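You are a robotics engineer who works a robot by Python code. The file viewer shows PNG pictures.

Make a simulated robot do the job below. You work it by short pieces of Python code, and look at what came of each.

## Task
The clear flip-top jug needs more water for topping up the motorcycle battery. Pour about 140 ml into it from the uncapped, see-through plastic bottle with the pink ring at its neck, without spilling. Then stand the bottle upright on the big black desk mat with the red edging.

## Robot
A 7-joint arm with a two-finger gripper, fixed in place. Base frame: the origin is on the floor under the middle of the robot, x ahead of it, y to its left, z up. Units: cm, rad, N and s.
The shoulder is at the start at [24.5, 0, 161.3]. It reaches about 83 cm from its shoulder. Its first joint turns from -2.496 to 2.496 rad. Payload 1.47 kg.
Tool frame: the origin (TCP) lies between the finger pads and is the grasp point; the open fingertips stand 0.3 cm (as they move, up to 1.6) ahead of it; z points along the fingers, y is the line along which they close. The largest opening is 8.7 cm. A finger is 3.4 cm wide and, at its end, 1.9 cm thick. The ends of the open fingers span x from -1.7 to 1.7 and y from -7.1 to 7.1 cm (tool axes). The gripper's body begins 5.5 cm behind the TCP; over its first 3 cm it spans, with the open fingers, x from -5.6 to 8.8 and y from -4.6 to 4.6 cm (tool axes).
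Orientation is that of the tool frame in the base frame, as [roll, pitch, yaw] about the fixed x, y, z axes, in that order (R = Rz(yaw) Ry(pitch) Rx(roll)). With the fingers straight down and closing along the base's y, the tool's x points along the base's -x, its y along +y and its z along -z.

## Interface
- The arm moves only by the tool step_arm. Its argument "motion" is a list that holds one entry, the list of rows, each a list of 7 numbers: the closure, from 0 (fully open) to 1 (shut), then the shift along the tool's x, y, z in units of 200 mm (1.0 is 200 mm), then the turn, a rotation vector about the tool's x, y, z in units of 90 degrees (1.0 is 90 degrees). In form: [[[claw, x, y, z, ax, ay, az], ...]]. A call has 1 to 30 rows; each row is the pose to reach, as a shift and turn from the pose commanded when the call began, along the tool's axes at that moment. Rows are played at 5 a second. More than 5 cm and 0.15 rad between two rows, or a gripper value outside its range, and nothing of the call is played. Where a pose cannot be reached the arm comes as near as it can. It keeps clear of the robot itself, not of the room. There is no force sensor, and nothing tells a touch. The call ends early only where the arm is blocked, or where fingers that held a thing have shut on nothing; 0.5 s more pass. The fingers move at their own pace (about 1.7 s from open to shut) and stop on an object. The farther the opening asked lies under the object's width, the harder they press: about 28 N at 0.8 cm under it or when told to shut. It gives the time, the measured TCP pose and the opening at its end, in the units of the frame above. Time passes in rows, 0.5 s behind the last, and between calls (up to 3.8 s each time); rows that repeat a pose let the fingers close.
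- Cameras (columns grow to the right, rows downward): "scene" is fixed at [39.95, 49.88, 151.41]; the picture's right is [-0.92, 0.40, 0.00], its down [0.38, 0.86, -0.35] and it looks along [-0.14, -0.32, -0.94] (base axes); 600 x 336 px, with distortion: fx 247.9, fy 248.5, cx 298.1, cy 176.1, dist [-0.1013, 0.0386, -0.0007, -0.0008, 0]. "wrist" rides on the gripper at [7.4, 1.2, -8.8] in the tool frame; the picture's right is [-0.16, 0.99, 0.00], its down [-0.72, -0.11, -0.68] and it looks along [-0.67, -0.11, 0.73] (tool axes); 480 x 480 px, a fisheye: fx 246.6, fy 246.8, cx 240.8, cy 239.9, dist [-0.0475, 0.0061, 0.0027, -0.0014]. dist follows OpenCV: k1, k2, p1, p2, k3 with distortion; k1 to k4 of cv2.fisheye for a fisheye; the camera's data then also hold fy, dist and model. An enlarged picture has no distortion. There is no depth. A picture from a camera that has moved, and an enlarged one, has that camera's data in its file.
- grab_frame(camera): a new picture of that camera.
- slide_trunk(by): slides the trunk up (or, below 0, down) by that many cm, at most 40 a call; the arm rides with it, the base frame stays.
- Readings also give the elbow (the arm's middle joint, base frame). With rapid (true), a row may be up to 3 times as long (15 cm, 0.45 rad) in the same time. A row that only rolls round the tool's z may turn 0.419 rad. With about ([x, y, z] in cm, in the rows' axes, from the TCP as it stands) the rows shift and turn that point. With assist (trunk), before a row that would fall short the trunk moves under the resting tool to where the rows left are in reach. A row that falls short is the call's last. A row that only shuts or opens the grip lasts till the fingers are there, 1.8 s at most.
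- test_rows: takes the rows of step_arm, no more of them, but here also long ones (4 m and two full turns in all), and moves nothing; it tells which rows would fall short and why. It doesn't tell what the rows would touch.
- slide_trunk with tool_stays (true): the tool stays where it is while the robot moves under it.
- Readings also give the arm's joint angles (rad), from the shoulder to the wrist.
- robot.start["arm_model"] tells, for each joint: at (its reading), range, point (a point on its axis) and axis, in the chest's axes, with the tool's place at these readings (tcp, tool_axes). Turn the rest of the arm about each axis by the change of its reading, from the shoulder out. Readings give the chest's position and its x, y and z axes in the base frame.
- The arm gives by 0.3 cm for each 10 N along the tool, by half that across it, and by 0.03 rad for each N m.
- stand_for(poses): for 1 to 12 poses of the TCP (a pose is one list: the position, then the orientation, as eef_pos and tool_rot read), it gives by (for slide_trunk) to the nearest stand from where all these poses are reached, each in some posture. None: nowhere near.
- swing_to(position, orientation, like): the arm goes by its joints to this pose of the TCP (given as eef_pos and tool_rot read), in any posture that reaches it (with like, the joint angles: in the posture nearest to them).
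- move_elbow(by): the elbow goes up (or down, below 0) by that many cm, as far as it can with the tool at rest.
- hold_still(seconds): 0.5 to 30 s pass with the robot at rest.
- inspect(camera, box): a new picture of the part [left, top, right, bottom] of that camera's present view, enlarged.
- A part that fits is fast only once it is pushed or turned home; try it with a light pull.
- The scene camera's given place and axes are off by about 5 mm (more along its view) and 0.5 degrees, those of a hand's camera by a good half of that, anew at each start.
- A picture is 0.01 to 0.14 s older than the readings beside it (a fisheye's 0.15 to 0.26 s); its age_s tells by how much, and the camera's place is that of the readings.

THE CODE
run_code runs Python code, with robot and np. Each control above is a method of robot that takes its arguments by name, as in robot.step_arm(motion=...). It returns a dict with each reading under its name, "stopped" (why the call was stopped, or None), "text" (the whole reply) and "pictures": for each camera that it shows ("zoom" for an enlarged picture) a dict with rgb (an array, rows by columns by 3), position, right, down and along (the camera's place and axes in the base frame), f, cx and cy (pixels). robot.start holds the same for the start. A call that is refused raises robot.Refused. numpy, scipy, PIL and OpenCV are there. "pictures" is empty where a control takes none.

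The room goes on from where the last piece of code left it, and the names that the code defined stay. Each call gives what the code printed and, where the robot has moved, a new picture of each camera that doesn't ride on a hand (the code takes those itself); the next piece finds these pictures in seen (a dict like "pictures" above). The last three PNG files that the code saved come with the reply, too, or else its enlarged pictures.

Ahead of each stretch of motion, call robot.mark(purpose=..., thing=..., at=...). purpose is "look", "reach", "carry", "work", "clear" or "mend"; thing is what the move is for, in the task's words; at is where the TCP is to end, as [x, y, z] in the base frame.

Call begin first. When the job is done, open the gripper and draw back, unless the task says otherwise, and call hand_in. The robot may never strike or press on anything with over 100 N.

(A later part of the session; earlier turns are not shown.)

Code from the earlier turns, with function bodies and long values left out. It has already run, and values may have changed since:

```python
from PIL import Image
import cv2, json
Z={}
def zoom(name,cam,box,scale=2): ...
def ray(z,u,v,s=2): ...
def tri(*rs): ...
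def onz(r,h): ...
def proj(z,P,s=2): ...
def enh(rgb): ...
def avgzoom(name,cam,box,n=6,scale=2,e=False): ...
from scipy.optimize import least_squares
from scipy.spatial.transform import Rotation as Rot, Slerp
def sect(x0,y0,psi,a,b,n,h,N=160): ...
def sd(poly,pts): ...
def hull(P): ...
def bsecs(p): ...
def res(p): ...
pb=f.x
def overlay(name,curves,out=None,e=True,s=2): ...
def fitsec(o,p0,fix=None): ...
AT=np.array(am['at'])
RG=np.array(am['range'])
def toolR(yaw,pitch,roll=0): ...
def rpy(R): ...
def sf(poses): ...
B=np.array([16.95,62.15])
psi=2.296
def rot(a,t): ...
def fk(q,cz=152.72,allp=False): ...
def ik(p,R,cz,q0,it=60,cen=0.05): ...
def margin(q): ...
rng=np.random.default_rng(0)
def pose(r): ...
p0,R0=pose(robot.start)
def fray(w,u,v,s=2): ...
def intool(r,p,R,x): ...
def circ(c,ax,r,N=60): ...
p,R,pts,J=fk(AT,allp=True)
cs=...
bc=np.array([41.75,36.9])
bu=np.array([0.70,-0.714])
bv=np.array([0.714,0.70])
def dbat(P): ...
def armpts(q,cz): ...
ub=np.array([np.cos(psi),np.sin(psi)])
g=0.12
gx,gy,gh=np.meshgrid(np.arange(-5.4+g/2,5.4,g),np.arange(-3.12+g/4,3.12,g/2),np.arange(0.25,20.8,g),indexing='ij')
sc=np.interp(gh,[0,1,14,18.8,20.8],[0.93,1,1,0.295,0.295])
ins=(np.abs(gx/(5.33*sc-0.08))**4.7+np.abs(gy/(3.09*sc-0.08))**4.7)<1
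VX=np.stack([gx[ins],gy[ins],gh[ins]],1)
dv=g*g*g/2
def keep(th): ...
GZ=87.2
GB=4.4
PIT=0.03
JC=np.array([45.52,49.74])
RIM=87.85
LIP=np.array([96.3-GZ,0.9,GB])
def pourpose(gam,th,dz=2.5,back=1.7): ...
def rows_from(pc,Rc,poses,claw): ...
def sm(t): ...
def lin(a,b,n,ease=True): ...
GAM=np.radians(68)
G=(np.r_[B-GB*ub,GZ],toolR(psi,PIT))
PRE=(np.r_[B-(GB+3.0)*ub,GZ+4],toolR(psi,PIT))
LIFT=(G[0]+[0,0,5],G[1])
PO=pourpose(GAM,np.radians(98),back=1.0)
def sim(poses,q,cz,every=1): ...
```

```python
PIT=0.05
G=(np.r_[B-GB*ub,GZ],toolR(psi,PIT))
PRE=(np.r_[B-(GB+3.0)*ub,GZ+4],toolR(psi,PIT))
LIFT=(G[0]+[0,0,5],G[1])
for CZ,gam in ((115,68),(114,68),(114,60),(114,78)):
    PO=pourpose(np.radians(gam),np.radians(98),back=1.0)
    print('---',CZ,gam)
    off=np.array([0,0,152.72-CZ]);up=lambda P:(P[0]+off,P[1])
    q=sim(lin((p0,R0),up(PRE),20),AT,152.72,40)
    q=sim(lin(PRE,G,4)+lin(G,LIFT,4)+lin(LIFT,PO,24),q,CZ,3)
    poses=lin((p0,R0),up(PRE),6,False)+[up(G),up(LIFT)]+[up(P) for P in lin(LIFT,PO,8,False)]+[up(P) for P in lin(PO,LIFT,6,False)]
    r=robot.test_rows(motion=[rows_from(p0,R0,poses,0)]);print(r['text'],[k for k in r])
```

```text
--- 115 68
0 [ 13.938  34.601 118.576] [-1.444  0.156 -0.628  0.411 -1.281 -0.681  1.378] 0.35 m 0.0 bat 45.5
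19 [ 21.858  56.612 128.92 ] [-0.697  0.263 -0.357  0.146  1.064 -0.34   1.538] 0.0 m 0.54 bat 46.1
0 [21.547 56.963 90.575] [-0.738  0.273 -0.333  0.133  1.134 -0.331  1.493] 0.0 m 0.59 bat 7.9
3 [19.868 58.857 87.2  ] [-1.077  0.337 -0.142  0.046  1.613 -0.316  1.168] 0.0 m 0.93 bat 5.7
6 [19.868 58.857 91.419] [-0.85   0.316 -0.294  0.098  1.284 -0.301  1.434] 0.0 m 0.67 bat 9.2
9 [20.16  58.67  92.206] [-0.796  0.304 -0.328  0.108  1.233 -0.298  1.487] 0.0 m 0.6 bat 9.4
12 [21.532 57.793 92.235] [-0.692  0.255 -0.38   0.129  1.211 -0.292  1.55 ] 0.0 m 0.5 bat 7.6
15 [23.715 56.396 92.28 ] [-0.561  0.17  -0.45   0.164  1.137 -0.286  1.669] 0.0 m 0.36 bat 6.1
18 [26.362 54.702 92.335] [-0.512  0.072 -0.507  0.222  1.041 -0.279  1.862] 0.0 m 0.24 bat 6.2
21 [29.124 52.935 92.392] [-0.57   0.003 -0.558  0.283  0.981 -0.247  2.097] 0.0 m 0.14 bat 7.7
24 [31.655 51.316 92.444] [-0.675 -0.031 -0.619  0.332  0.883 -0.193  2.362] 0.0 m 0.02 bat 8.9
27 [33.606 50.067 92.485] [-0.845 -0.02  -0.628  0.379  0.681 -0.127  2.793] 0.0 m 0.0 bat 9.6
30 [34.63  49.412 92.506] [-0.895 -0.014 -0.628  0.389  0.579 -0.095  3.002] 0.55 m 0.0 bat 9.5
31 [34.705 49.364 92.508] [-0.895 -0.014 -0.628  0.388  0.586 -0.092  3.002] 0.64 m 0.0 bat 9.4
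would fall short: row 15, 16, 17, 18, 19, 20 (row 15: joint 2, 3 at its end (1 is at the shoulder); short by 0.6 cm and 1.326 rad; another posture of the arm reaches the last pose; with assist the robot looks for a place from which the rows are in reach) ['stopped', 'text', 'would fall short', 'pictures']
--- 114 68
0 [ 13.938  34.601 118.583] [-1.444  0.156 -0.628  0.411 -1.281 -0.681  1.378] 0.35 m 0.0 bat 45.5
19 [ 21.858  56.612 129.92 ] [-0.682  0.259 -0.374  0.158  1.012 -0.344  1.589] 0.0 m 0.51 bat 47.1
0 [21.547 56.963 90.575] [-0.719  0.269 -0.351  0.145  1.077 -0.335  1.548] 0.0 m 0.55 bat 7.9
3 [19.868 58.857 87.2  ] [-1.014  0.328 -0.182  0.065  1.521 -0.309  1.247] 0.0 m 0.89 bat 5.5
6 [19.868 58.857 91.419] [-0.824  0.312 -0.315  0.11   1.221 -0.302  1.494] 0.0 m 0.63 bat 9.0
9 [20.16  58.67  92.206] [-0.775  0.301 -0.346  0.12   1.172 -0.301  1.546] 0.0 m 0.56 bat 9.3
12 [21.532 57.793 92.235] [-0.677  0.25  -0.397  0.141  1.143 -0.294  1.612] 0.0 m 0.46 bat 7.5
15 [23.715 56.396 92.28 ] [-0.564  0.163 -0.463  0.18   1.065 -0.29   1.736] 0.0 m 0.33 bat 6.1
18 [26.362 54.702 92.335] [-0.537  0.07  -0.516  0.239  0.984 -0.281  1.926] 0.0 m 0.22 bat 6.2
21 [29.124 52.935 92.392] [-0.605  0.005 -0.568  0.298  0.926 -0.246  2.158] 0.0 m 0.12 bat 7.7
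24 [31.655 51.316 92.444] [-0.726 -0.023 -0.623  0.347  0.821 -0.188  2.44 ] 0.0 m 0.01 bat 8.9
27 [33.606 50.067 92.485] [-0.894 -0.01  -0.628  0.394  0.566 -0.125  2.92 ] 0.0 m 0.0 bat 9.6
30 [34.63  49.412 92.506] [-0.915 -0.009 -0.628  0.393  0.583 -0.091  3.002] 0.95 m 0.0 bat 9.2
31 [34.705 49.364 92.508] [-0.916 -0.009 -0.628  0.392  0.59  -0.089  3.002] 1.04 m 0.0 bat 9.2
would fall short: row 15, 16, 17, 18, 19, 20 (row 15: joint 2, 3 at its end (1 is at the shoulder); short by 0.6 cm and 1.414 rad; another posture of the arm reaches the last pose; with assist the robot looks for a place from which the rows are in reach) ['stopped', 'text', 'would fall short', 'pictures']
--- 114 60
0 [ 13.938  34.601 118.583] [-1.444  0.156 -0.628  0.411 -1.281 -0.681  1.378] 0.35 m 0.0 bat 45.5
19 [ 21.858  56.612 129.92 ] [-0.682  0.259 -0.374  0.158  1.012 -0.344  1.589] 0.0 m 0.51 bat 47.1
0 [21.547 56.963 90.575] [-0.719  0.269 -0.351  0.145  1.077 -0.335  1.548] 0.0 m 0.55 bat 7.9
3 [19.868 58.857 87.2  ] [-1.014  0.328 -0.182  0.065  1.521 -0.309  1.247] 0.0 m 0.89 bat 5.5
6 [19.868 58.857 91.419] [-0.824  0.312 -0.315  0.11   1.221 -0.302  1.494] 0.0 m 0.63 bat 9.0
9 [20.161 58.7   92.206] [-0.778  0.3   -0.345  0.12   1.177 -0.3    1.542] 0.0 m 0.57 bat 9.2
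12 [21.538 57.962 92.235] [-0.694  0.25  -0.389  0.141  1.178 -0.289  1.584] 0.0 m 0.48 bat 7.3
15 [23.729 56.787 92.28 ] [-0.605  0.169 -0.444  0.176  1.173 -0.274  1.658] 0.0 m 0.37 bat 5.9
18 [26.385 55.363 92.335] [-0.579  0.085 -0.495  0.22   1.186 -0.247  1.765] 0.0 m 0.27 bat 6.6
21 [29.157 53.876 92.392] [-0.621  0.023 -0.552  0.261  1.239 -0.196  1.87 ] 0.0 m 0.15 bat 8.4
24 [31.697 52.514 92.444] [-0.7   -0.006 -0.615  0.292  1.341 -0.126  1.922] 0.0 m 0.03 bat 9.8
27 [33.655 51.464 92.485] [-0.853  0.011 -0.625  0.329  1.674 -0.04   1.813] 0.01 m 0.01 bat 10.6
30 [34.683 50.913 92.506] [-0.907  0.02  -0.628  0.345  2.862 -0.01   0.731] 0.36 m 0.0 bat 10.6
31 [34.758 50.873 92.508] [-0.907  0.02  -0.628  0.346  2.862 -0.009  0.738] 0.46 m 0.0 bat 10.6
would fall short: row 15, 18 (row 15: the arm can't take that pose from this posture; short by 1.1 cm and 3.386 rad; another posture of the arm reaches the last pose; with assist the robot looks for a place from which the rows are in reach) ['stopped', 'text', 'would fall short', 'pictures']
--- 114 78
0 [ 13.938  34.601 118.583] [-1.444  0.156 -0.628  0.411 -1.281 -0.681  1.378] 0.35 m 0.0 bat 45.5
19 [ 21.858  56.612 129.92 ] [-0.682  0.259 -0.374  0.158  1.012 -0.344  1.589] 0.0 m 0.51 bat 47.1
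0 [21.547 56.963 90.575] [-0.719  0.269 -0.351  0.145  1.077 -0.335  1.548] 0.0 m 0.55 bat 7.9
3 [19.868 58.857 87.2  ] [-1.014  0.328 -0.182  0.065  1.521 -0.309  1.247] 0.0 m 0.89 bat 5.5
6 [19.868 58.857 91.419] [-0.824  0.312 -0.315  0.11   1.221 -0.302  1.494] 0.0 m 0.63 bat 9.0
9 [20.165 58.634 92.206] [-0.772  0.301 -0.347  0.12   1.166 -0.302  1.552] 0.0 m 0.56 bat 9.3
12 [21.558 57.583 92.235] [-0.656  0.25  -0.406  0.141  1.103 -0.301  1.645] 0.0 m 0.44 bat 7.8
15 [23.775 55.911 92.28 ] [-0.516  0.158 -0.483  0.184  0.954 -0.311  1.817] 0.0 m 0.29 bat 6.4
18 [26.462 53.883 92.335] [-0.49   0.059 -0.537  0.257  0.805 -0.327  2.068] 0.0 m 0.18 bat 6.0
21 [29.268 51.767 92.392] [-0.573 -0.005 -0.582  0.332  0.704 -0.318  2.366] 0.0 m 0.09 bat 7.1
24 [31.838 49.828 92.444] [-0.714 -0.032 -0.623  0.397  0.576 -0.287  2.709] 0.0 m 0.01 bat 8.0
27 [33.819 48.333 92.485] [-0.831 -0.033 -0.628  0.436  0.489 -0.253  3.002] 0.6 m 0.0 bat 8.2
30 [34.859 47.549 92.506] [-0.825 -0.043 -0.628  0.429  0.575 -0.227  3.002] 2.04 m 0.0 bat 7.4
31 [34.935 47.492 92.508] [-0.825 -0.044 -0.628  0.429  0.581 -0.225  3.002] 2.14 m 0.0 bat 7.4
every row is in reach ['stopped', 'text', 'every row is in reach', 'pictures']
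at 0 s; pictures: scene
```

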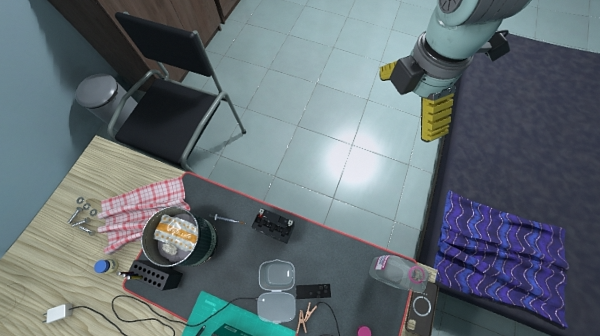

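```python
CZ=114.5
qg,n=ik(*G,CZ,[-1.4,0.33,0.05,0.06,-1.4,0.33,-1.9]);print(qg,n,dbat(armpts(qg,CZ)).min())
qpre,n=ik(*PRE,CZ,qg,cen=0);print(qpre,n,dbat(armpts(qpre,CZ)).min())
for dz,gam in ((0,90),(0,105),(6,90),(6,105)):
    PO=pourpose(np.radians(gam),np.radians(98),back=1.0)
    L=(G[0]+[0,0,6],G[1])
    print('---',dz,gam)
    q=sim(lin(L,PO,24)+lin(PO,L,24),qg,CZ+dz,6)
tot=0;Rp=R0
for t in np.linspace(0,1,11):
    p,R=fk(AT+(qpre-AT)*t);tot+=Rot.from_matrix(Rp.T@R).magnitude();Rp=R;print(p,R[:,2],round(tot,2))
```

```text
[-1.402  0.314  0.056  0.094 -1.403  0.336 -1.834] 0.0004101269315754852 5.465450853465451
[-1.414  0.256  0.116  0.219 -1.513  0.346 -1.442] 9.97550105877058e-05 8.179221505627574
--- 0 90
0 [19.948 58.789 93.196] [-1.464  0.288  0.109  0.197 -1.547  0.33  -1.421] 0.0 m 1.0 bat 10.1
6 [23.11  56.078 93.058] [-1.415  0.215  0.116  0.266 -1.423  0.29  -1.095] 0.0 m 1.03 bat 7.7
12 [28.734 51.256 92.811] [-1.38   0.104  0.161  0.376 -1.391  0.178 -0.368] 0.0 m 0.93 bat 7.1
18 [33.866 46.856 92.585] [-1.332  0.029  0.256  0.474 -2.151  0.113  1.113] 0.0 m 0.69 bat 8.2
24 [35.554 45.408 92.511] [-1.203  0.019  0.164  0.51  -2.357  0.177  1.346] 0.0 m 0.51 bat 8.6
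30 [32.393 48.119 92.65 ] [-1.464  0.038  0.337  0.436 -1.726  0.066  0.666] 0.0 m 0.58 bat 7.9
36 [26.768 52.941 92.897] [-1.409  0.139  0.156  0.336 -1.319  0.217 -0.676] 0.0 m 0.94 bat 6.9
42 [21.636 57.342 93.122] [-1.461  0.248  0.13   0.233 -1.446  0.31  -1.253] 0.0 m 1.0 bat 8.6
47 [19.868 58.857 93.2  ] [-1.481  0.29   0.119  0.194 -1.536  0.331 -1.432] 0.0 m 0.98 bat 10.2
--- 0 105
0 [19.956 58.777 93.196] [-1.464  0.288  0.109  0.197 -1.548  0.331 -1.419] 0.0 m 1.0 bat 10.1
6 [23.413 55.583 93.058] [-1.409  0.221  0.135  0.266 -1.444  0.316 -1.037] 0.0 m 0.99 bat 8.3
12 [29.564 49.901 92.811] [-1.299  0.122  0.197  0.366 -1.336  0.265 -0.321] 0.0 m 0.86 bat 7.5
18 [35.176 44.717 92.585] [-1.168  0.056  0.306  0.44  -1.312  0.217  0.442] 0.0 m 0.64 bat 8.3
24 [37.022 43.012 92.511] [-1.106  0.042  0.352  0.459 -1.311  0.209  0.708] 0.0 m 0.55 bat 8.6
30 [33.565 46.205 92.65 ] [-1.209  0.072  0.266  0.421 -1.322  0.23   0.214] 0.0 m 0.72 bat 8.1
36 [27.414 51.887 92.897] [-1.337  0.154  0.169  0.333 -1.365  0.285 -0.582] 0.0 m 0.92 bat 7.4
42 [21.802 57.072 93.122] [-1.431  0.251  0.12   0.236 -1.495  0.325 -1.213] 0.0 m 1.02 bat 9.0
47 [19.868 58.857 93.2  ] [-1.455  0.29   0.101  0.196 -1.561  0.331 -1.427] 0.0 m 1.01 bat 10.2
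--- 6 90
0 [19.948 58.789 93.196] [-1.4    0.312  0.055  0.097 -1.401  0.335 -1.824] 0.0 m 1.0 bat 11.1
6 [23.11  56.078 93.058] [-1.353  0.228  0.058  0.181 -1.277  0.311 -1.479] 0.0 m 1.11 bat 8.1
12 [28.734 51.256 92.811] [-1.306  0.11   0.072  0.302 -1.16   0.22  -0.847] 0.0 m 1.11 bat 7.1
18 [33.866 46.856 92.585] [-1.426  0.02   0.24   0.4   -1.211  0.068  0.089] 0.0 m 0.78 bat 8.2
24 [35.554 45.408 92.511] [-1.603 -0.028  0.45   0.414 -1.021 -0.034  0.478] 0.0 m 0.36 bat 8.6
30 [32.393 48.119 92.65 ] [-1.329  0.047  0.131  0.377 -1.247  0.132 -0.234] 0.0 m 0.99 bat 7.9
36 [26.768 52.941 92.897] [-1.277  0.148  0.039  0.262 -1.229  0.262 -1.079] 0.0 m 1.18 bat 6.9
42 [21.636 57.342 93.122] [-1.336  0.264  0.034  0.147 -1.368  0.324 -1.631] 0.0 m 1.07 bat 9.2
47 [19.868 58.857 93.2  ] [-1.358  0.314  0.029  0.095 -1.435  0.333 -1.832] 0.0 m 1.0 bat 11.2
--- 6 105
0 [19.956 58.777 93.196] [-1.4    0.312  0.056  0.097 -1.403  0.336 -1.821] 0.0 m 1.0 bat 11.1
6 [23.413 55.583 93.058] [-1.359  0.231  0.082  0.185 -1.328  0.331 -1.395] 0.0 m 1.05 bat 8.8
12 [29.564 49.901 92.811] [-1.276  0.124  0.138  0.296 -1.203  0.291 -0.685] 0.0 m 0.98 bat 7.5
18 [35.176 44.717 92.585] [-1.197  0.05   0.237  0.374 -1.142  0.239  0.036] 0.0 m 0.78 bat 8.3
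24 [37.022 43.012 92.511] [-1.163  0.032  0.285  0.395 -1.126  0.224  0.292] 0.0 m 0.69 bat 8.6
30 [33.565 46.205 92.65 ] [-1.218  0.069  0.199  0.354 -1.164  0.255 -0.178] 0.0 m 0.86 bat 8.1
36 [27.414 51.887 92.897] [-1.296  0.158  0.109  0.261 -1.251  0.309 -0.936] 0.0 m 1.04 bat 7.6
42 [21.802 57.072 93.122] [-1.362  0.265  0.06   0.15  -1.383  0.335 -1.582] 0.0 m 1.04 bat 9.6
47 [19.868 58.857 93.2  ] [-1.374  0.314  0.038  0.095 -1.424  0.334 -1.833] 0.0 m 1.0 bat 11.2
[ 13.99   34.457 118.403] [ 0.001  0.001 -1.   ] 0.0
[ 19.498  41.208 119.296] [ 0.237  0.274 -0.932] 0.47
[ 24.136  47.171 122.36 ] [ 0.424  0.511 -0.748] 0.96
[ 27.155  52.108 126.705] [ 0.519  0.699 -0.491] 1.47
[ 28.264  55.94  131.247] [ 0.504  0.836 -0.217] 1.99
[ 27.653  58.688 134.963] [0.384 0.923 0.021] 2.51
[ 25.897  60.404 137.105] [0.186 0.966 0.182] 3.03
[ 23.776  61.107 137.34 ] [-0.054  0.968  0.245] 3.54
[ 22.064  60.762 135.776] [-0.293  0.932  0.211] 4.03
[ 21.335  59.289 132.897] [-0.502  0.859  0.102] 4.49
[ 21.858  56.612 129.42 ] [-0.662  0.747 -0.05 ] 4.91
at 0 s; pictures: none, as the robot has not moved
```

```python
CZ=114.5
off=np.array([0,0,152.72-CZ])
robot.mark(purpose="reach",thing="see-through plastic bottle with the pink ring",at=list(map(float,G[0])))
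r=robot.swing_to(position=list(map(float,PRE[0]+off)),orientation=list(map(float,rpy(PRE[1]))),like=list(map(float,qpre)))
print(r['text'])
q=np.array(r['joint angles']);cz=r['chest position'][2]
print(fk(q,cz)[0])
by=PRE[0][2]-r['eef_pos'][2]
clear=dbat(armpts(q,cz+by)).min();print(by,clear)
if clear>6.5 and np.linalg.norm(np.array(r['eef_pos'][:2])-PRE[0][:2])<0.8 and abs(by)<=40:
    r=robot.slide_trunk(by=float(by));print(r['text'])
def wshot(name):
    w=robot.grab_frame(camera="wrist")['pictures']['wrist']
    Image.fromarray(w['rgb']).resize((960,960),Image.LANCZOS).save(name+'.png');return w
w1=wshot('w1')
```

```text
time: 4.7
eef_pos: [21.95, 56.69, 129.33]
tool_rot: [3.096, -1.519, 2.338]
width: 8.68
joint angles: [-1.389, 0.257, 0.099, 0.22, -1.538, 0.346, -1.447]
elbow: [32.83, 24.94, 129.22]
trunk travel left (down, up): [-90.3, 33.7]
chest position: [0.01, 0.03, 152.71]
chest axes: [[1.0, 0.0, 0.0], [0.0, 1.0, 0.0], [0.0, 0.0, 1.0]]
[ 21.936  56.717 129.513]
-38.13000000000001 8.311649092366576
time: 10.5
eef_pos: [21.99, 56.54, 91.35]
tool_rot: [3.13, -1.519, 2.304]
width: 8.68
joint angles: [-0.696, 0.253, -0.377, 0.182, -2.187, 0.354, -1.47]
elbow: [32.71, 24.97, 91.45]
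out of reach, approached as far as the arm can: row 1
trunk travel left (down, up): [-50.2, 73.8]
chest position: [-0.01, 0.07, 112.77]
chest axes: [[1.0, -0.0001, 0.0002], [0.0001, 1.0, 0.0], [-0.0002, 0.0, 1.0]]
at 11 s; pictures: scene, w1.png
```

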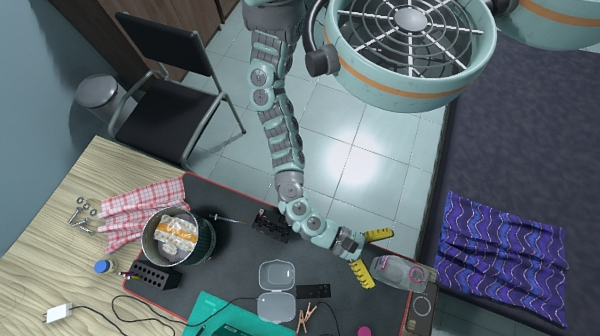

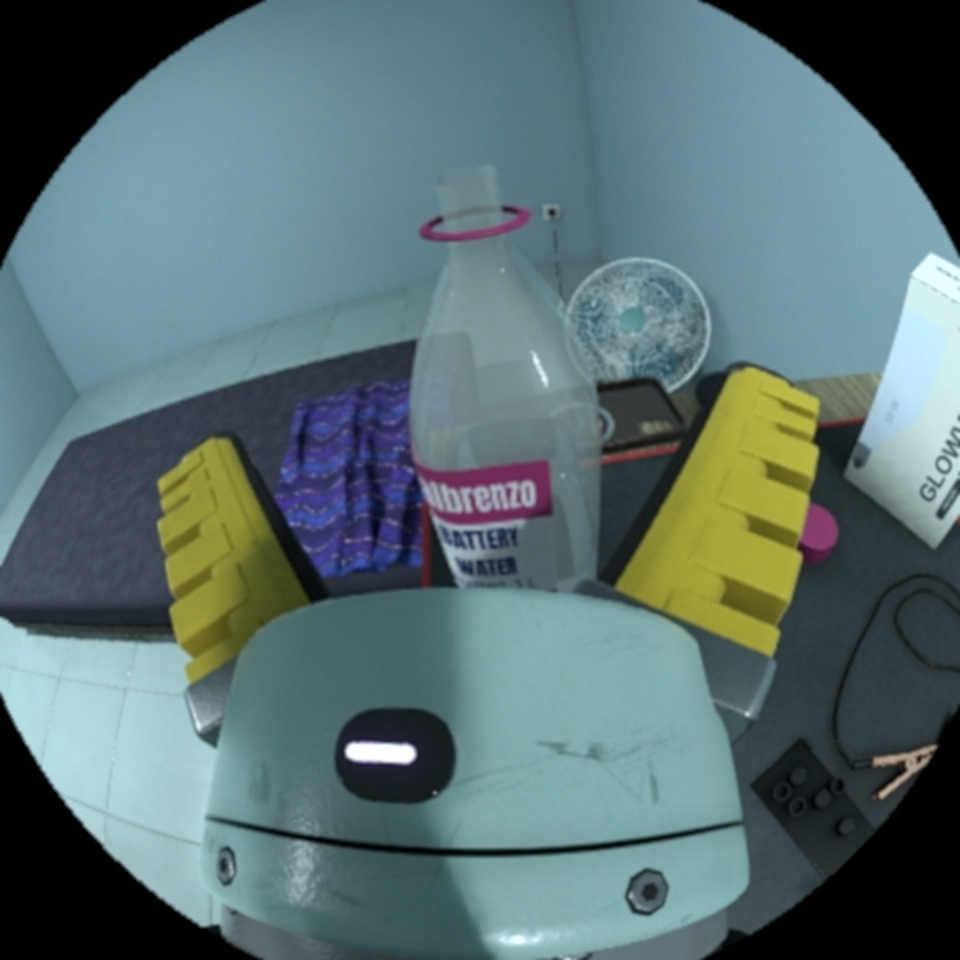

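```python
pc,Rc=pose(r);q=np.array(r['joint angles']);cz=r['chest position'][2]
avgzoom('wb3','wrist',[140,70,370,300],n=2)
cs=bsecs(pb)+[sect(*pb[:3],pb[3]*.295,pb[4]*.295,pb[5],96.3),sect(*pb[:3],pb[3]-.1,pb[4]-.1,pb[5],82.5)]
overlay('wb3',cs)
avgzoom('s3','scene',[240,185,440,297],n=1)
overlay('s3',[armpts(q,cz)]+[np.array([pc+Rc@[1.7,s*5.65,-0.2] for s in (-1,1)])],e=False)
avgzoom('wb4','wrist',[200,72,280,152],n=2,e=True)
for pit in (0.05,0.08):
  for c in (cz,cz+2.5):
    sim([(G[0],toolR(psi,pit))],q,c)
for gam in (95,105):
    PO=pourpose(np.radians(gam),np.radians(98),back=1.0)
    L=(G[0]+[0,0,6],G[1])
    poses=[G,L]+lin(L,PO,10,False)+lin(PO,L,10,False)+[G]
    print(robot.test_rows(motion=[rows_from(pc,Rc,poses,0)])['text'])
```

```text
wb3 0.46865596064814813 367.1 202.5 370.5
s3 0.0 696.5 173.8 -25.2
wb4 3.5149949363425925 1019.1 244.0 861.7
0 [19.868 58.857 87.2  ] [-0.952  0.32  -0.224  0.084 -1.721  0.306 -1.81 ] 0.0 m 0.81 bat 5.3
0 [19.868 58.857 87.2  ] [-1.095  0.34  -0.131  0.04  -1.503  0.318 -1.996] 0.01 m 0.92 bat 5.8
0 [19.868 58.857 87.2  ] [-0.928  0.318 -0.242  0.092 -1.805  0.302 -1.743] 0.0 m 0.77 bat 5.9
0 [19.868 58.857 87.2  ] [-1.053  0.335 -0.158  0.052 -1.597  0.309 -1.924] 0.0 m 0.93 bat 6.3
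every row is in reach
every row is in reach
at 11 s; pictures: scene, s3.png, s3_o.png, wb4.png
```

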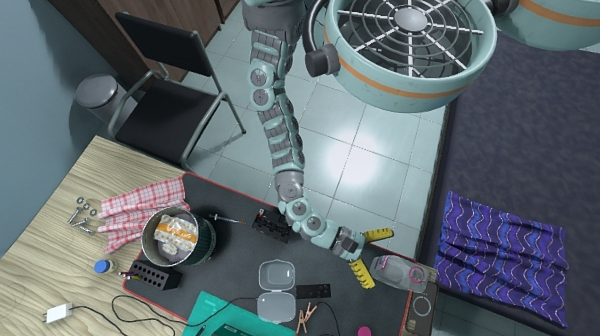

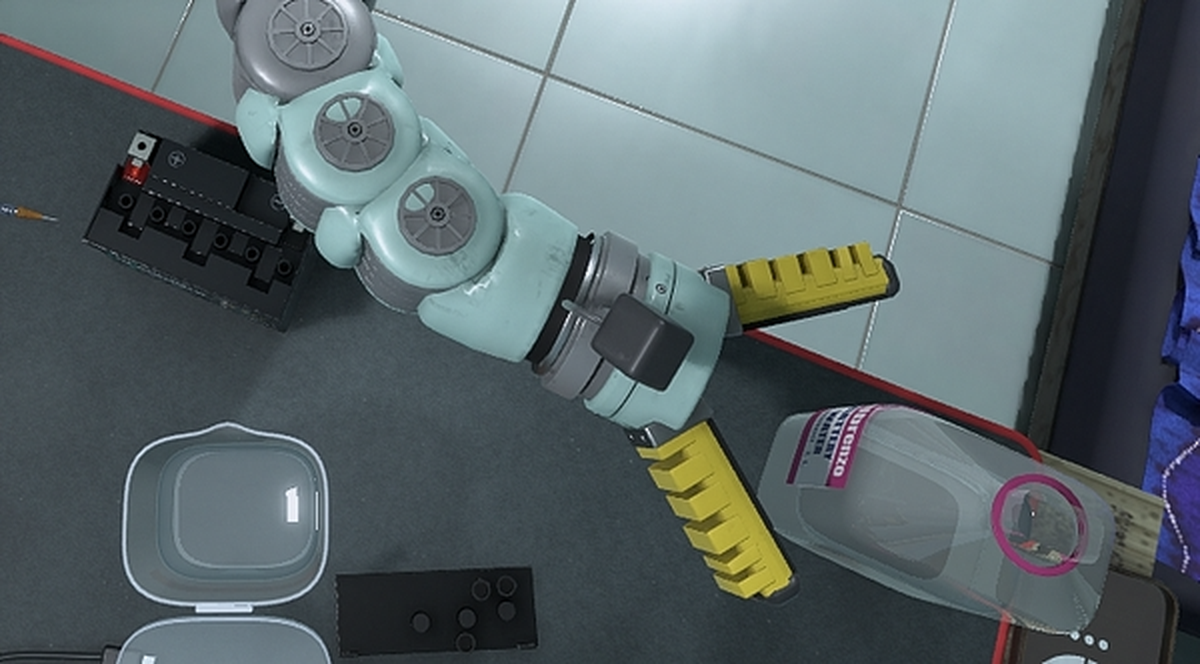

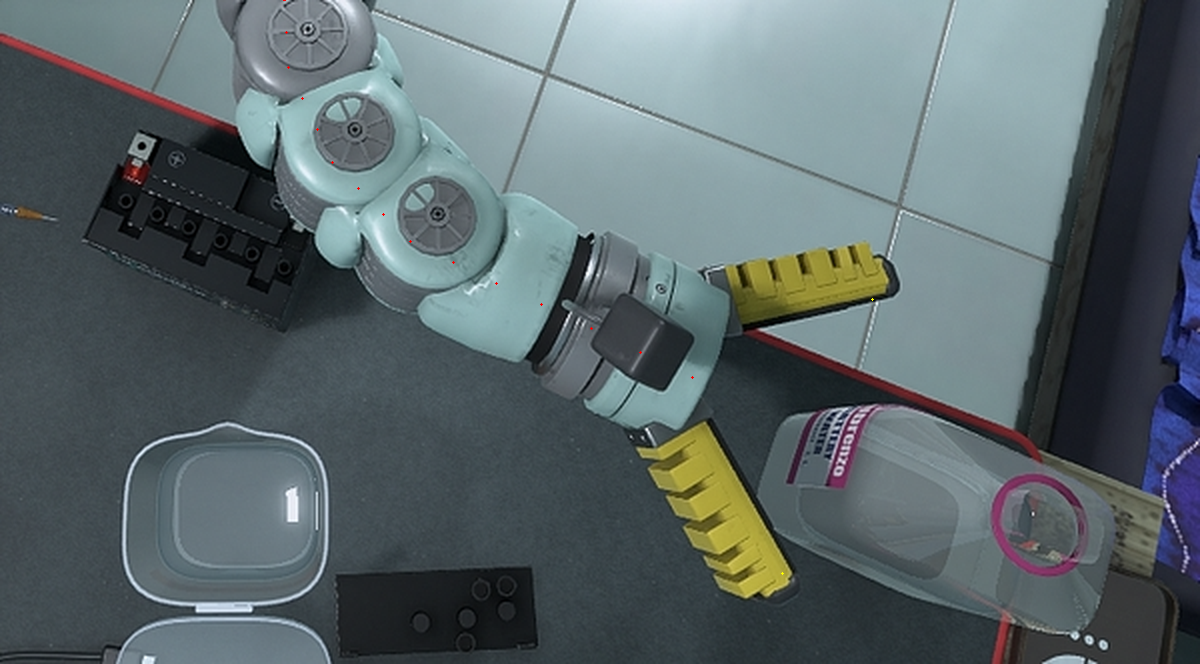

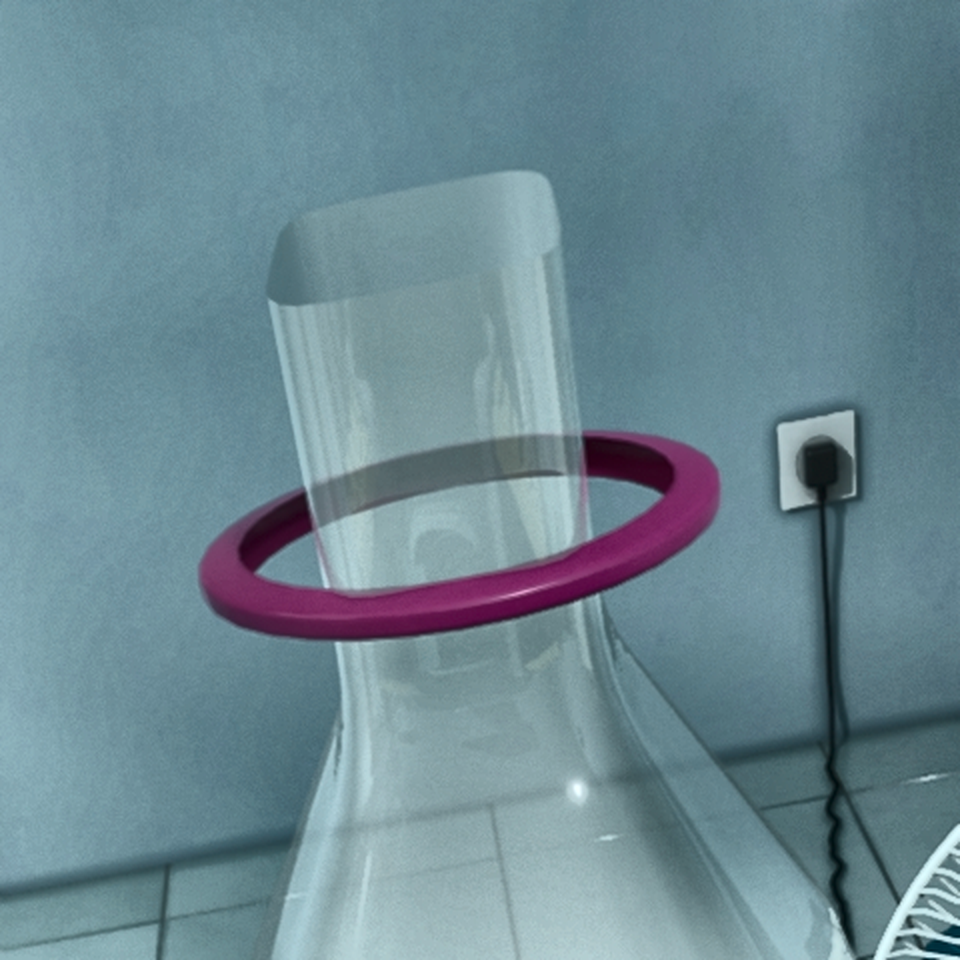

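View /workdir/runs/start0/wb3_o.png

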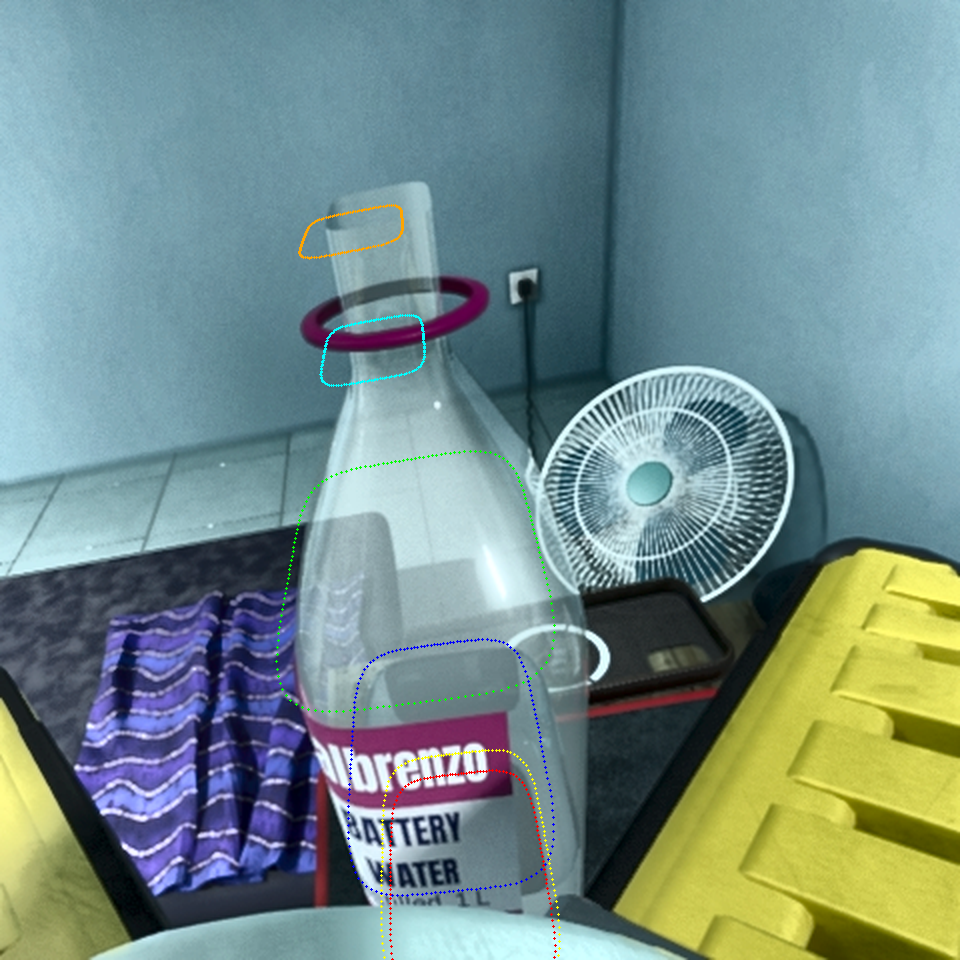

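```python
ringo={'wb4':[(198,580),(215,540),(260,507),(400,459),(500,438),(600,431),(690,445),(720,480),(712,520),(660,562),(560,605),(450,632),(340,641),(250,632),(208,608)],
'wb2':[(553,650),(562,608),(600,560),(650,520),(700,504),(738,515),(590,694),(562,680)],
'sb3':[(741,385),(755,325),(800,280),(855,266),(920,285),(975,345),(993,420),(965,495),(890,534),(810,508),(760,450)]}
def rres(p,keys):
    P=np.vstack([sect(p[0],p[1],0,p[3],p[3],2,p[2]+d) for d in (-.11,.11)])
    return np.concatenate([sd(hull(proj(k,P)),ringo[k])*(0.3 if k=='wb4' else 1) for k in keys])
for keys in (['wb4','wb2'],['wb4','sb3'],['wb2','sb3'],['wb4','wb2','sb3']):
    f=least_squares(rres,[16.95,62.2,94.6,1.85],args=(keys,),diff_step=1e-5);print(keys,f.x,np.abs(f.fun).mean())
mo={'wb4':[(266,290),(274,250),(292,220),(400,193),(520,170),(548,180),(560,225),(552,250),(420,281),(300,305)],
    'wb2':[(799,575),(790,545),(775,530),(720,650),(645,700),(628,690)]}
def mres(p): 
    P=sect(p[0],p[1],p[2],p[3],p[3]*.58,4.7,p[4]);return np.concatenate([sd(proj(k,P),v) for k,v in mo.items()])
f=least_squares(mres,[16.95,62.2,psi,1.57,96.3],diff_step=1e-5);print(f.x,np.round(f.fun,1))
```

```text
['wb4', 'wb2'] [17.186 62.431 94.818  1.88 ] 4.670008949289213
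['wb4', 'sb3'] [17.07  62.326 94.888  1.777] 5.5539333856234565
['wb2', 'sb3'] [16.993 62.245 94.799  1.774] 3.5859605748991807
['wb4', 'wb2', 'sb3'] [17.067 62.295 94.866  1.797] 5.721640899962172
[17.342 62.457  2.335  1.568 96.598] [  2.6  -1.8  -0.7  -2.5   1.9   7.9   2.8   1.7  -5.5  -2.1 -14.1   2.9  21.8 -22.6  -7.4   2.7]
at 11 s; pictures: none, as the robot has not moved
```

```python
B=np.array([17.3,62.45]);psi=2.30;ub=np.array([np.cos(psi),np.sin(psi)])
GZ=87.4;PIT=0.055;GB=4.45
G=(np.r_[B-GB*ub,GZ],toolR(psi,PIT))
print(fk(q,cz)[0],pc)
CMD=((pc+fk(q,cz)[0])/2,Rc)
def go(poses,claw,**kw):
    global CMD,r,q,cz,pc,Rc
    r=robot.step_arm(motion=[rows_from(*CMD,poses,claw)],**kw)
    CMD=poses[-1];pc,Rc=pose(r);q=np.array(r['joint angles']);cz=r['chest position'][2]
    print(r['text']);print('stopped',r['stopped'],'err',pc-CMD[0],Rot.from_matrix(CMD[1].T@Rc).as_rotvec(),'bat',round(dbat(armpts(q,cz)).min(),1))
    return r
robot.mark(purpose="reach",thing="see-through plastic bottle with the pink ring",at=list(map(float,G[0])))
go(lin(CMD,G,6),0)
w2=wshot('w2')
avgzoom('s4','scene',[240,185,440,297],n=1)
avgzoom('wg0','wrist',[140,20,370,300],n=1);
```

```text
[22.031 56.639 91.273] [21.99 56.54 91.35]
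time: 12.3
eef_pos: [20.18, 59.19, 87.47]
tool_rot: [3.079, -1.515, 2.367]
width: 8.68
joint angles: [-0.949, 0.337, -0.222, 0.065, -1.688, 0.305, -1.841]
elbow: [33.18, 27.73, 92.2]
joints allow a turn about the tool's z of: [5.411, -1.222]
trunk travel left (down, up): [-50.2, 73.8]
chest position: [-0.03, 0.07, 112.77]
chest axes: [[1.0, 0.0, 0.0], [0.0, 1.0, 0.0], [0.0, 0.0, 1.0]]
stopped None err [-0.085  0.058  0.07 ] [ 0.004 -0.001 -0.004] bat 5.7
s4 0.0 696.5 173.8 -25.2
wg0 0.0 252.0 205.5 409.2
at 12 s; pictures: scene, w2.png, s4.png, wg0.png
```

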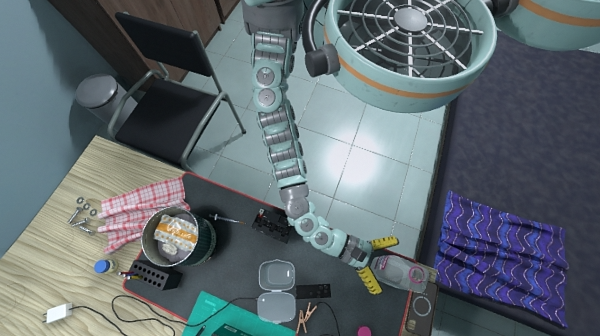

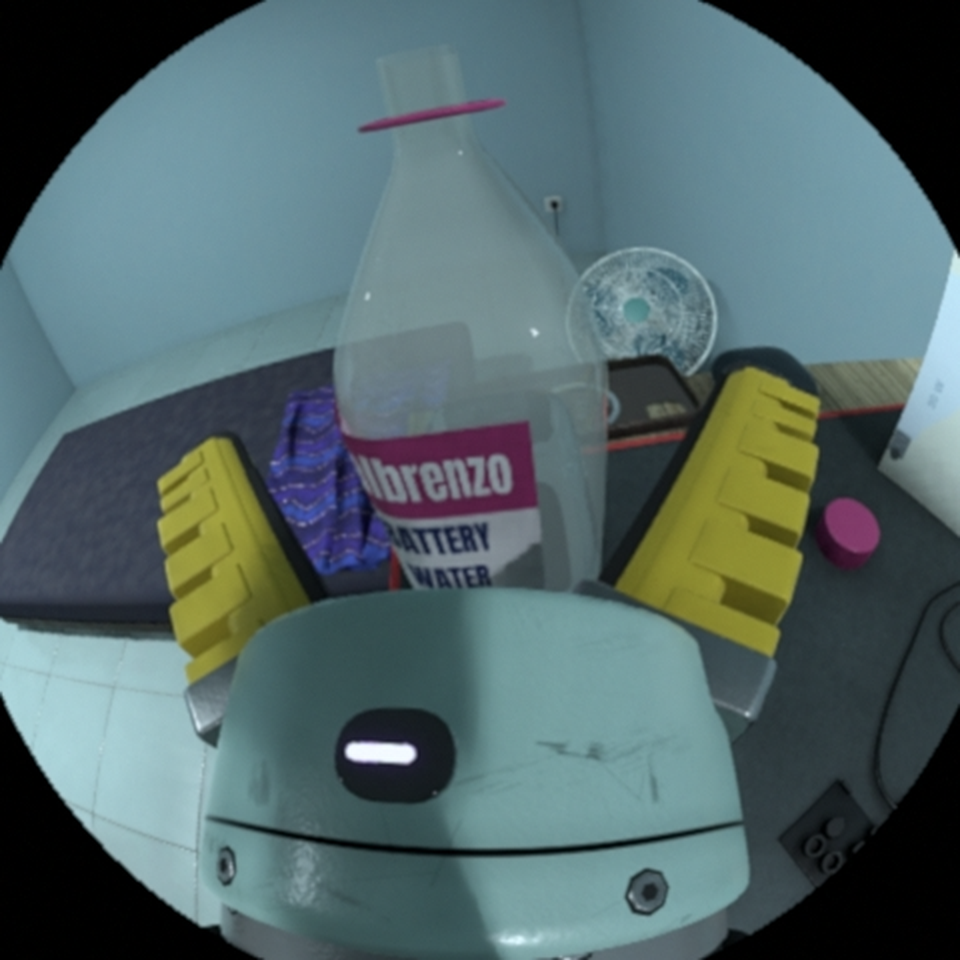

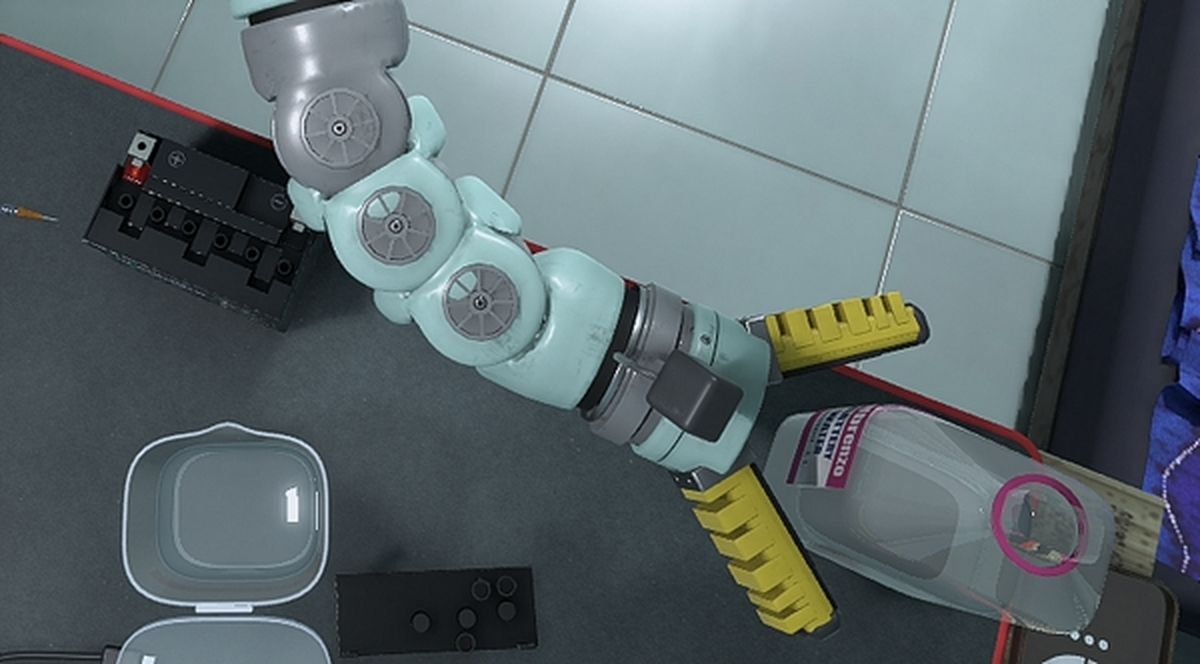

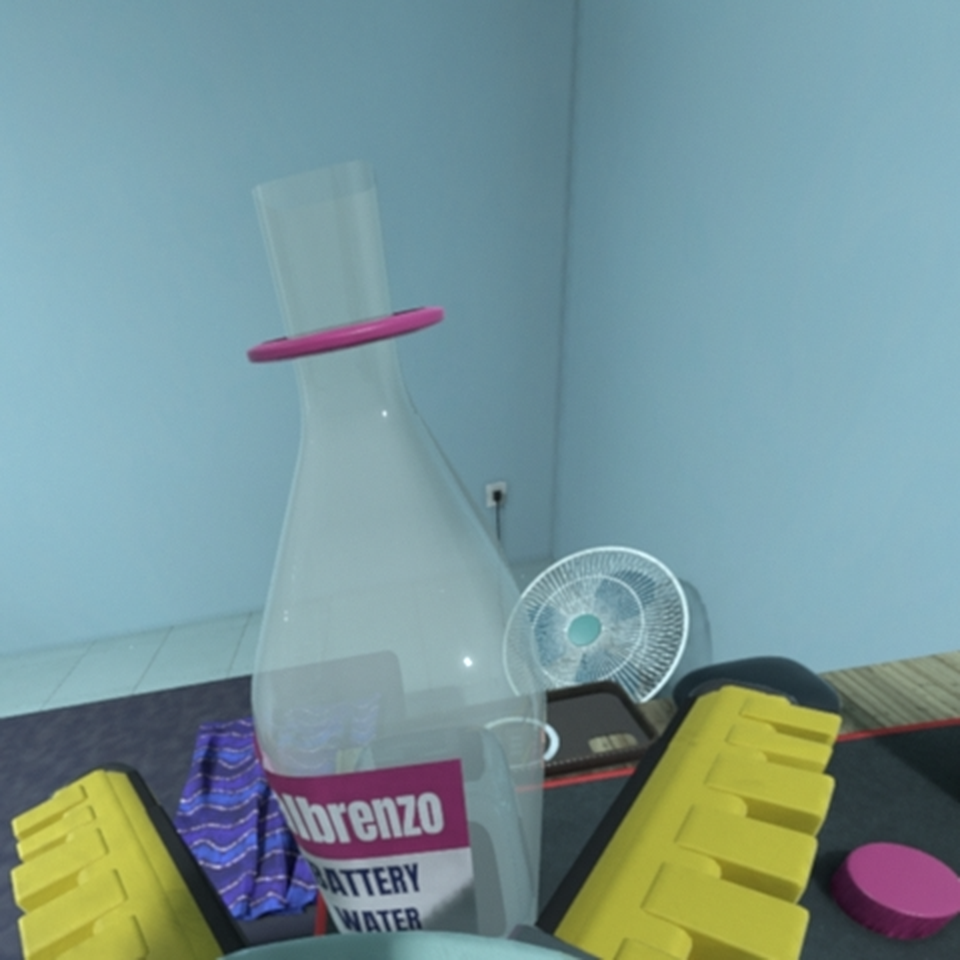

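```python
for a in [[ray('wg0',460,759),ray('sb3',358,305)],[ray('wb3',508,712),ray('sb3',358,305)],[ray('wg0',468,850),ray('sb3',308,303)],[ray('wg0',346,335),ray('sb3',867,400)],[ray('wg0',346,335),ray('wb3',395,314)]]:
    P,e=tri(*a);print(P,np.round(e,2),'tool',Rc.T@(P-pc))
# fingertips seen by both
for a in [[ray('wg0',700,692),ray('s4',833,603)],[ray('wg0',120,772),ray('s4',915,343)]]:
    P,e=tri(*a);print('tip',np.round(e,2),'tool',Rc.T@(P-pc))
```

```text
[21.563 59.175 89.194] [0.19 0.19] tool [ 1.666  1.023 -1.031]
[21.578 59.23  88.944] [0.28 0.28] tool [ 1.417  1.07  -0.987]
[21.474 59.214 86.373] [0.19 0.19] tool [-1.146  0.973 -0.786]
[17.204 62.331 95.122] [0.13 0.13] tool [ 7.881 -0.08   3.892]
[18.129 61.662 95.139] [0.01 0.01] tool [7.835 0.159 2.778]
tip [0.28 0.28] tool [ 2.231  5.443 -0.519]
tip [0.1 0.1] tool [ 1.803 -6.111 -0.074]
at 12 s; pictures: none, as the robot has not moved
```

```python
go([CMD],1.0)
w3=wshot('w3')
avgzoom('s5','scene',[340,235,440,291],n=1)
avgzoom('wg1','wrist',[140,20,370,300],n=1);
```

```text
time: 14.6
eef_pos: [20.16, 59.05, 87.45]
tool_rot: [3.113, -1.519, 2.333]
width: 4.09
joint angles: [-0.956, 0.337, -0.216, 0.066, -1.676, 0.309, -1.845]
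elbow: [33.28, 27.64, 92.33]
joints allow a turn about the tool's z of: [5.411, -1.222]
trunk travel left (down, up): [-50.2, 73.8]
chest position: [0.01, 0.06, 112.77]
chest axes: [[1.0, -0.0001, 0.0005], [0.0001, 1.0, -0.0001], [-0.0005, 0.0001, 1.0]]
stopped None err [-0.105 -0.082  0.05 ] [ 0.004  0.003 -0.002] bat 5.7
s5 0.0 1342.4 -218.6 -321.2
wg1 0.0 252.0 205.5 409.2
at 15 s; pictures: scene, w3.png, s5.png, wg1.png
```

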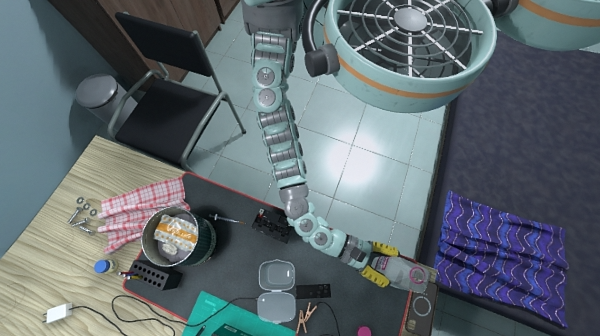

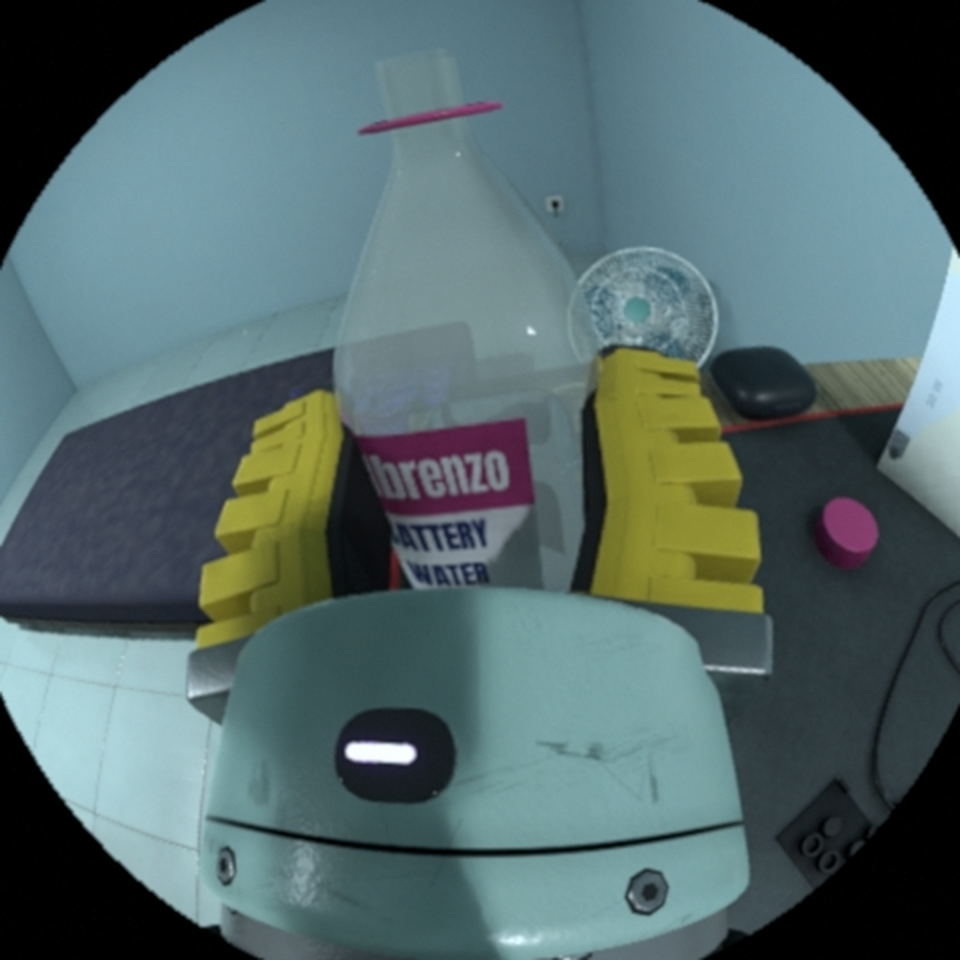

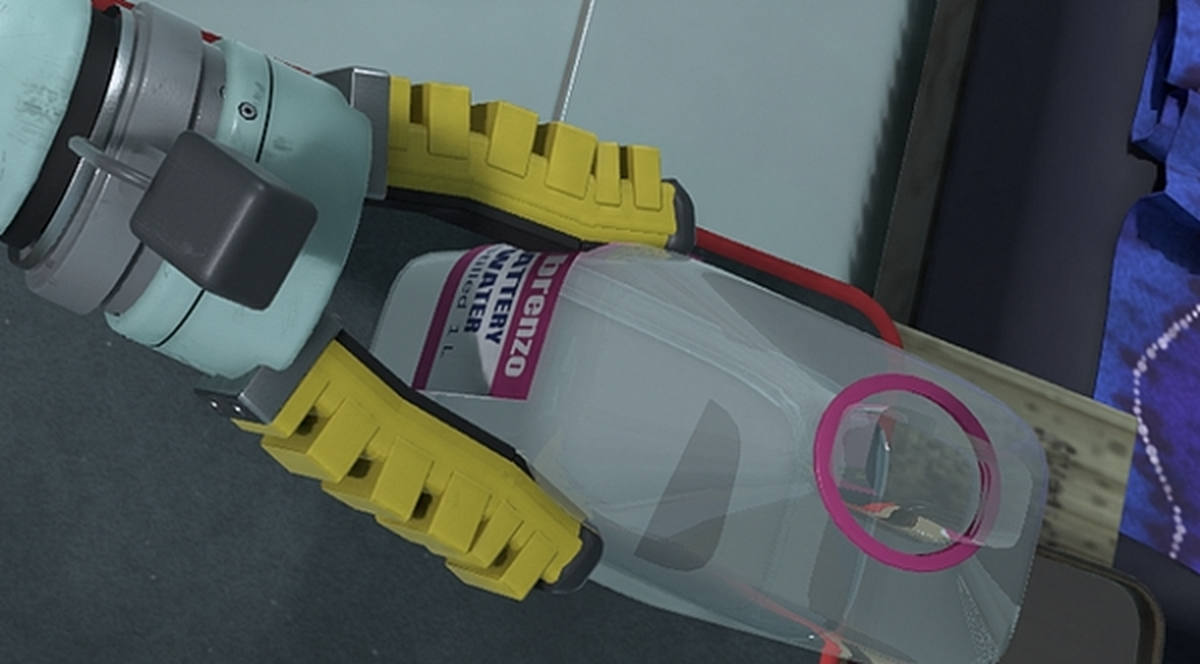

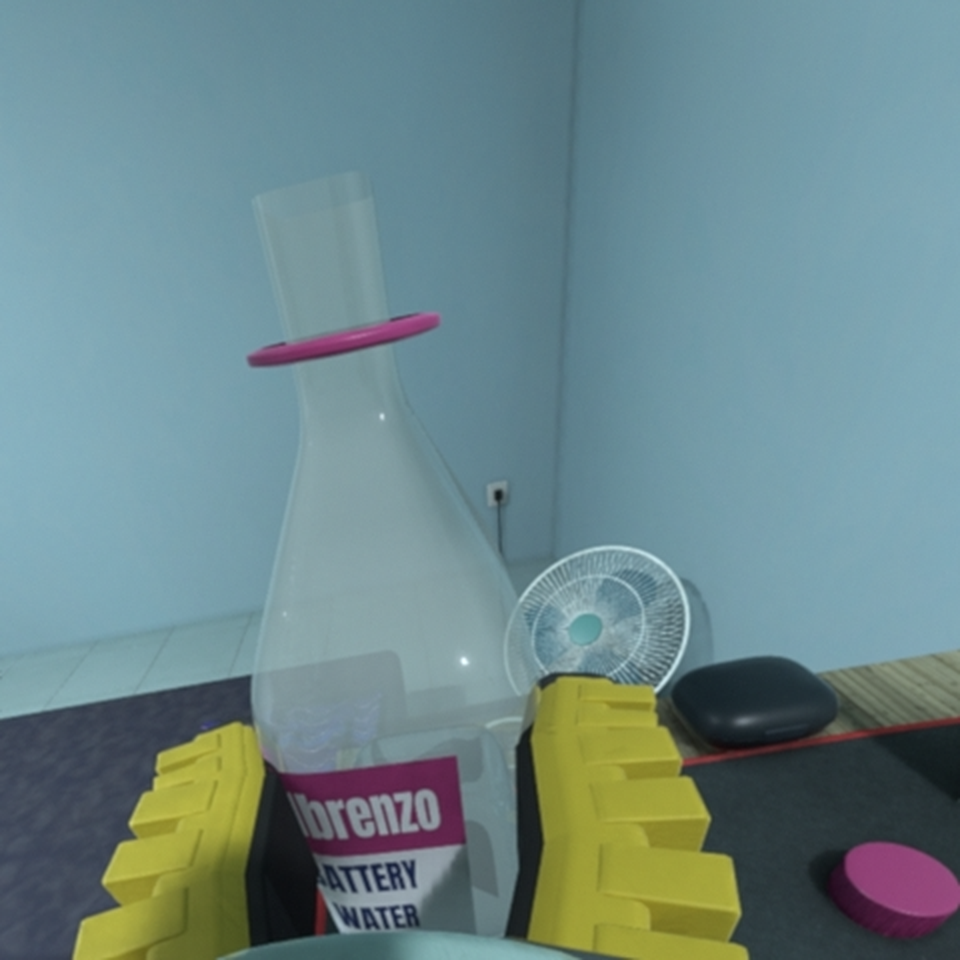

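```python
GRASP=(pc.copy(),Rc.copy())
robot.mark(purpose="carry",thing="see-through plastic bottle with the pink ring",at=[37.0,43.0,93.0])
go(lin(CMD,(G[0]+[0,0,2.5],G[1]),5),1.0)
avgzoom('s6','scene',[340,235,440,291],n=1)
avgzoom('wg2','wrist',[140,20,370,300],n=1);
def pinks(name):
    a=Z[name]['rgb'].astype(int);m=((a[...,0]-a[...,1]>25)&(a[...,2]-a[...,1]>12)&(a[...,0]>a[...,2])).astype(np.uint8)
    n,l,st,c=cv2.connectedComponentsWithStats(m)
    return [(st[i].tolist(),np.round(c[i],1).tolist()) for i in range(1,n) if st[i,4]>200]
for k in ('wg0','wg1','wg2'):print(k,pinks(k))
```

```text
time: 15.9
eef_pos: [20.1, 59.16, 90.08]
tool_rot: [3.094, -1.519, 2.356]
width: 0.02
joint angles: [-0.834, 0.337, -0.3, 0.079, -1.82, 0.298, -1.733]
elbow: [33.56, 27.49, 93.27]
joints allow a turn about the tool's z of: [5.411, -1.396]
trunk travel left (down, up): [-50.3, 73.7]
chest position: [-0.02, 0.06, 112.77]
chest axes: [[1.0, 0.0, 0.0002], [0.0, 1.0, -0.0001], [-0.0002, 0.0001, 1.0]]
stopped in row 5: the held thing left the tool; the commanded pose is now the measured one
stopped stopped in row 5: the held thing left the tool; the commanded pose is now the measured one err [-0.165  0.028  0.18 ] [ 0.008  0.003 -0.003] bat 7.9
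s6 0.0 1342.4 -218.6 -321.2
wg2 0.0 252.0 205.5 409.2
wg0 [([126, 154, 95, 26, 852], [173.8, 167.1]), ([134, 380, 101, 50, 2368], [192.2, 403.0]), ([417, 421, 63, 49, 2315], [448.9, 444.6])]
wg1 [([126, 157, 93, 25, 814], [173.0, 169.7]), ([141, 378, 91, 50, 2120], [193.4, 401.1]), ([417, 421, 63, 48, 2272], [447.9, 444.2])]
wg2 [([157, 205, 65, 12, 346], [189.8, 209.5]), ([409, 439, 57, 41, 1848], [436.1, 460.0])]
at 16 s; pictures: scene, s6.png, wg2.png
```

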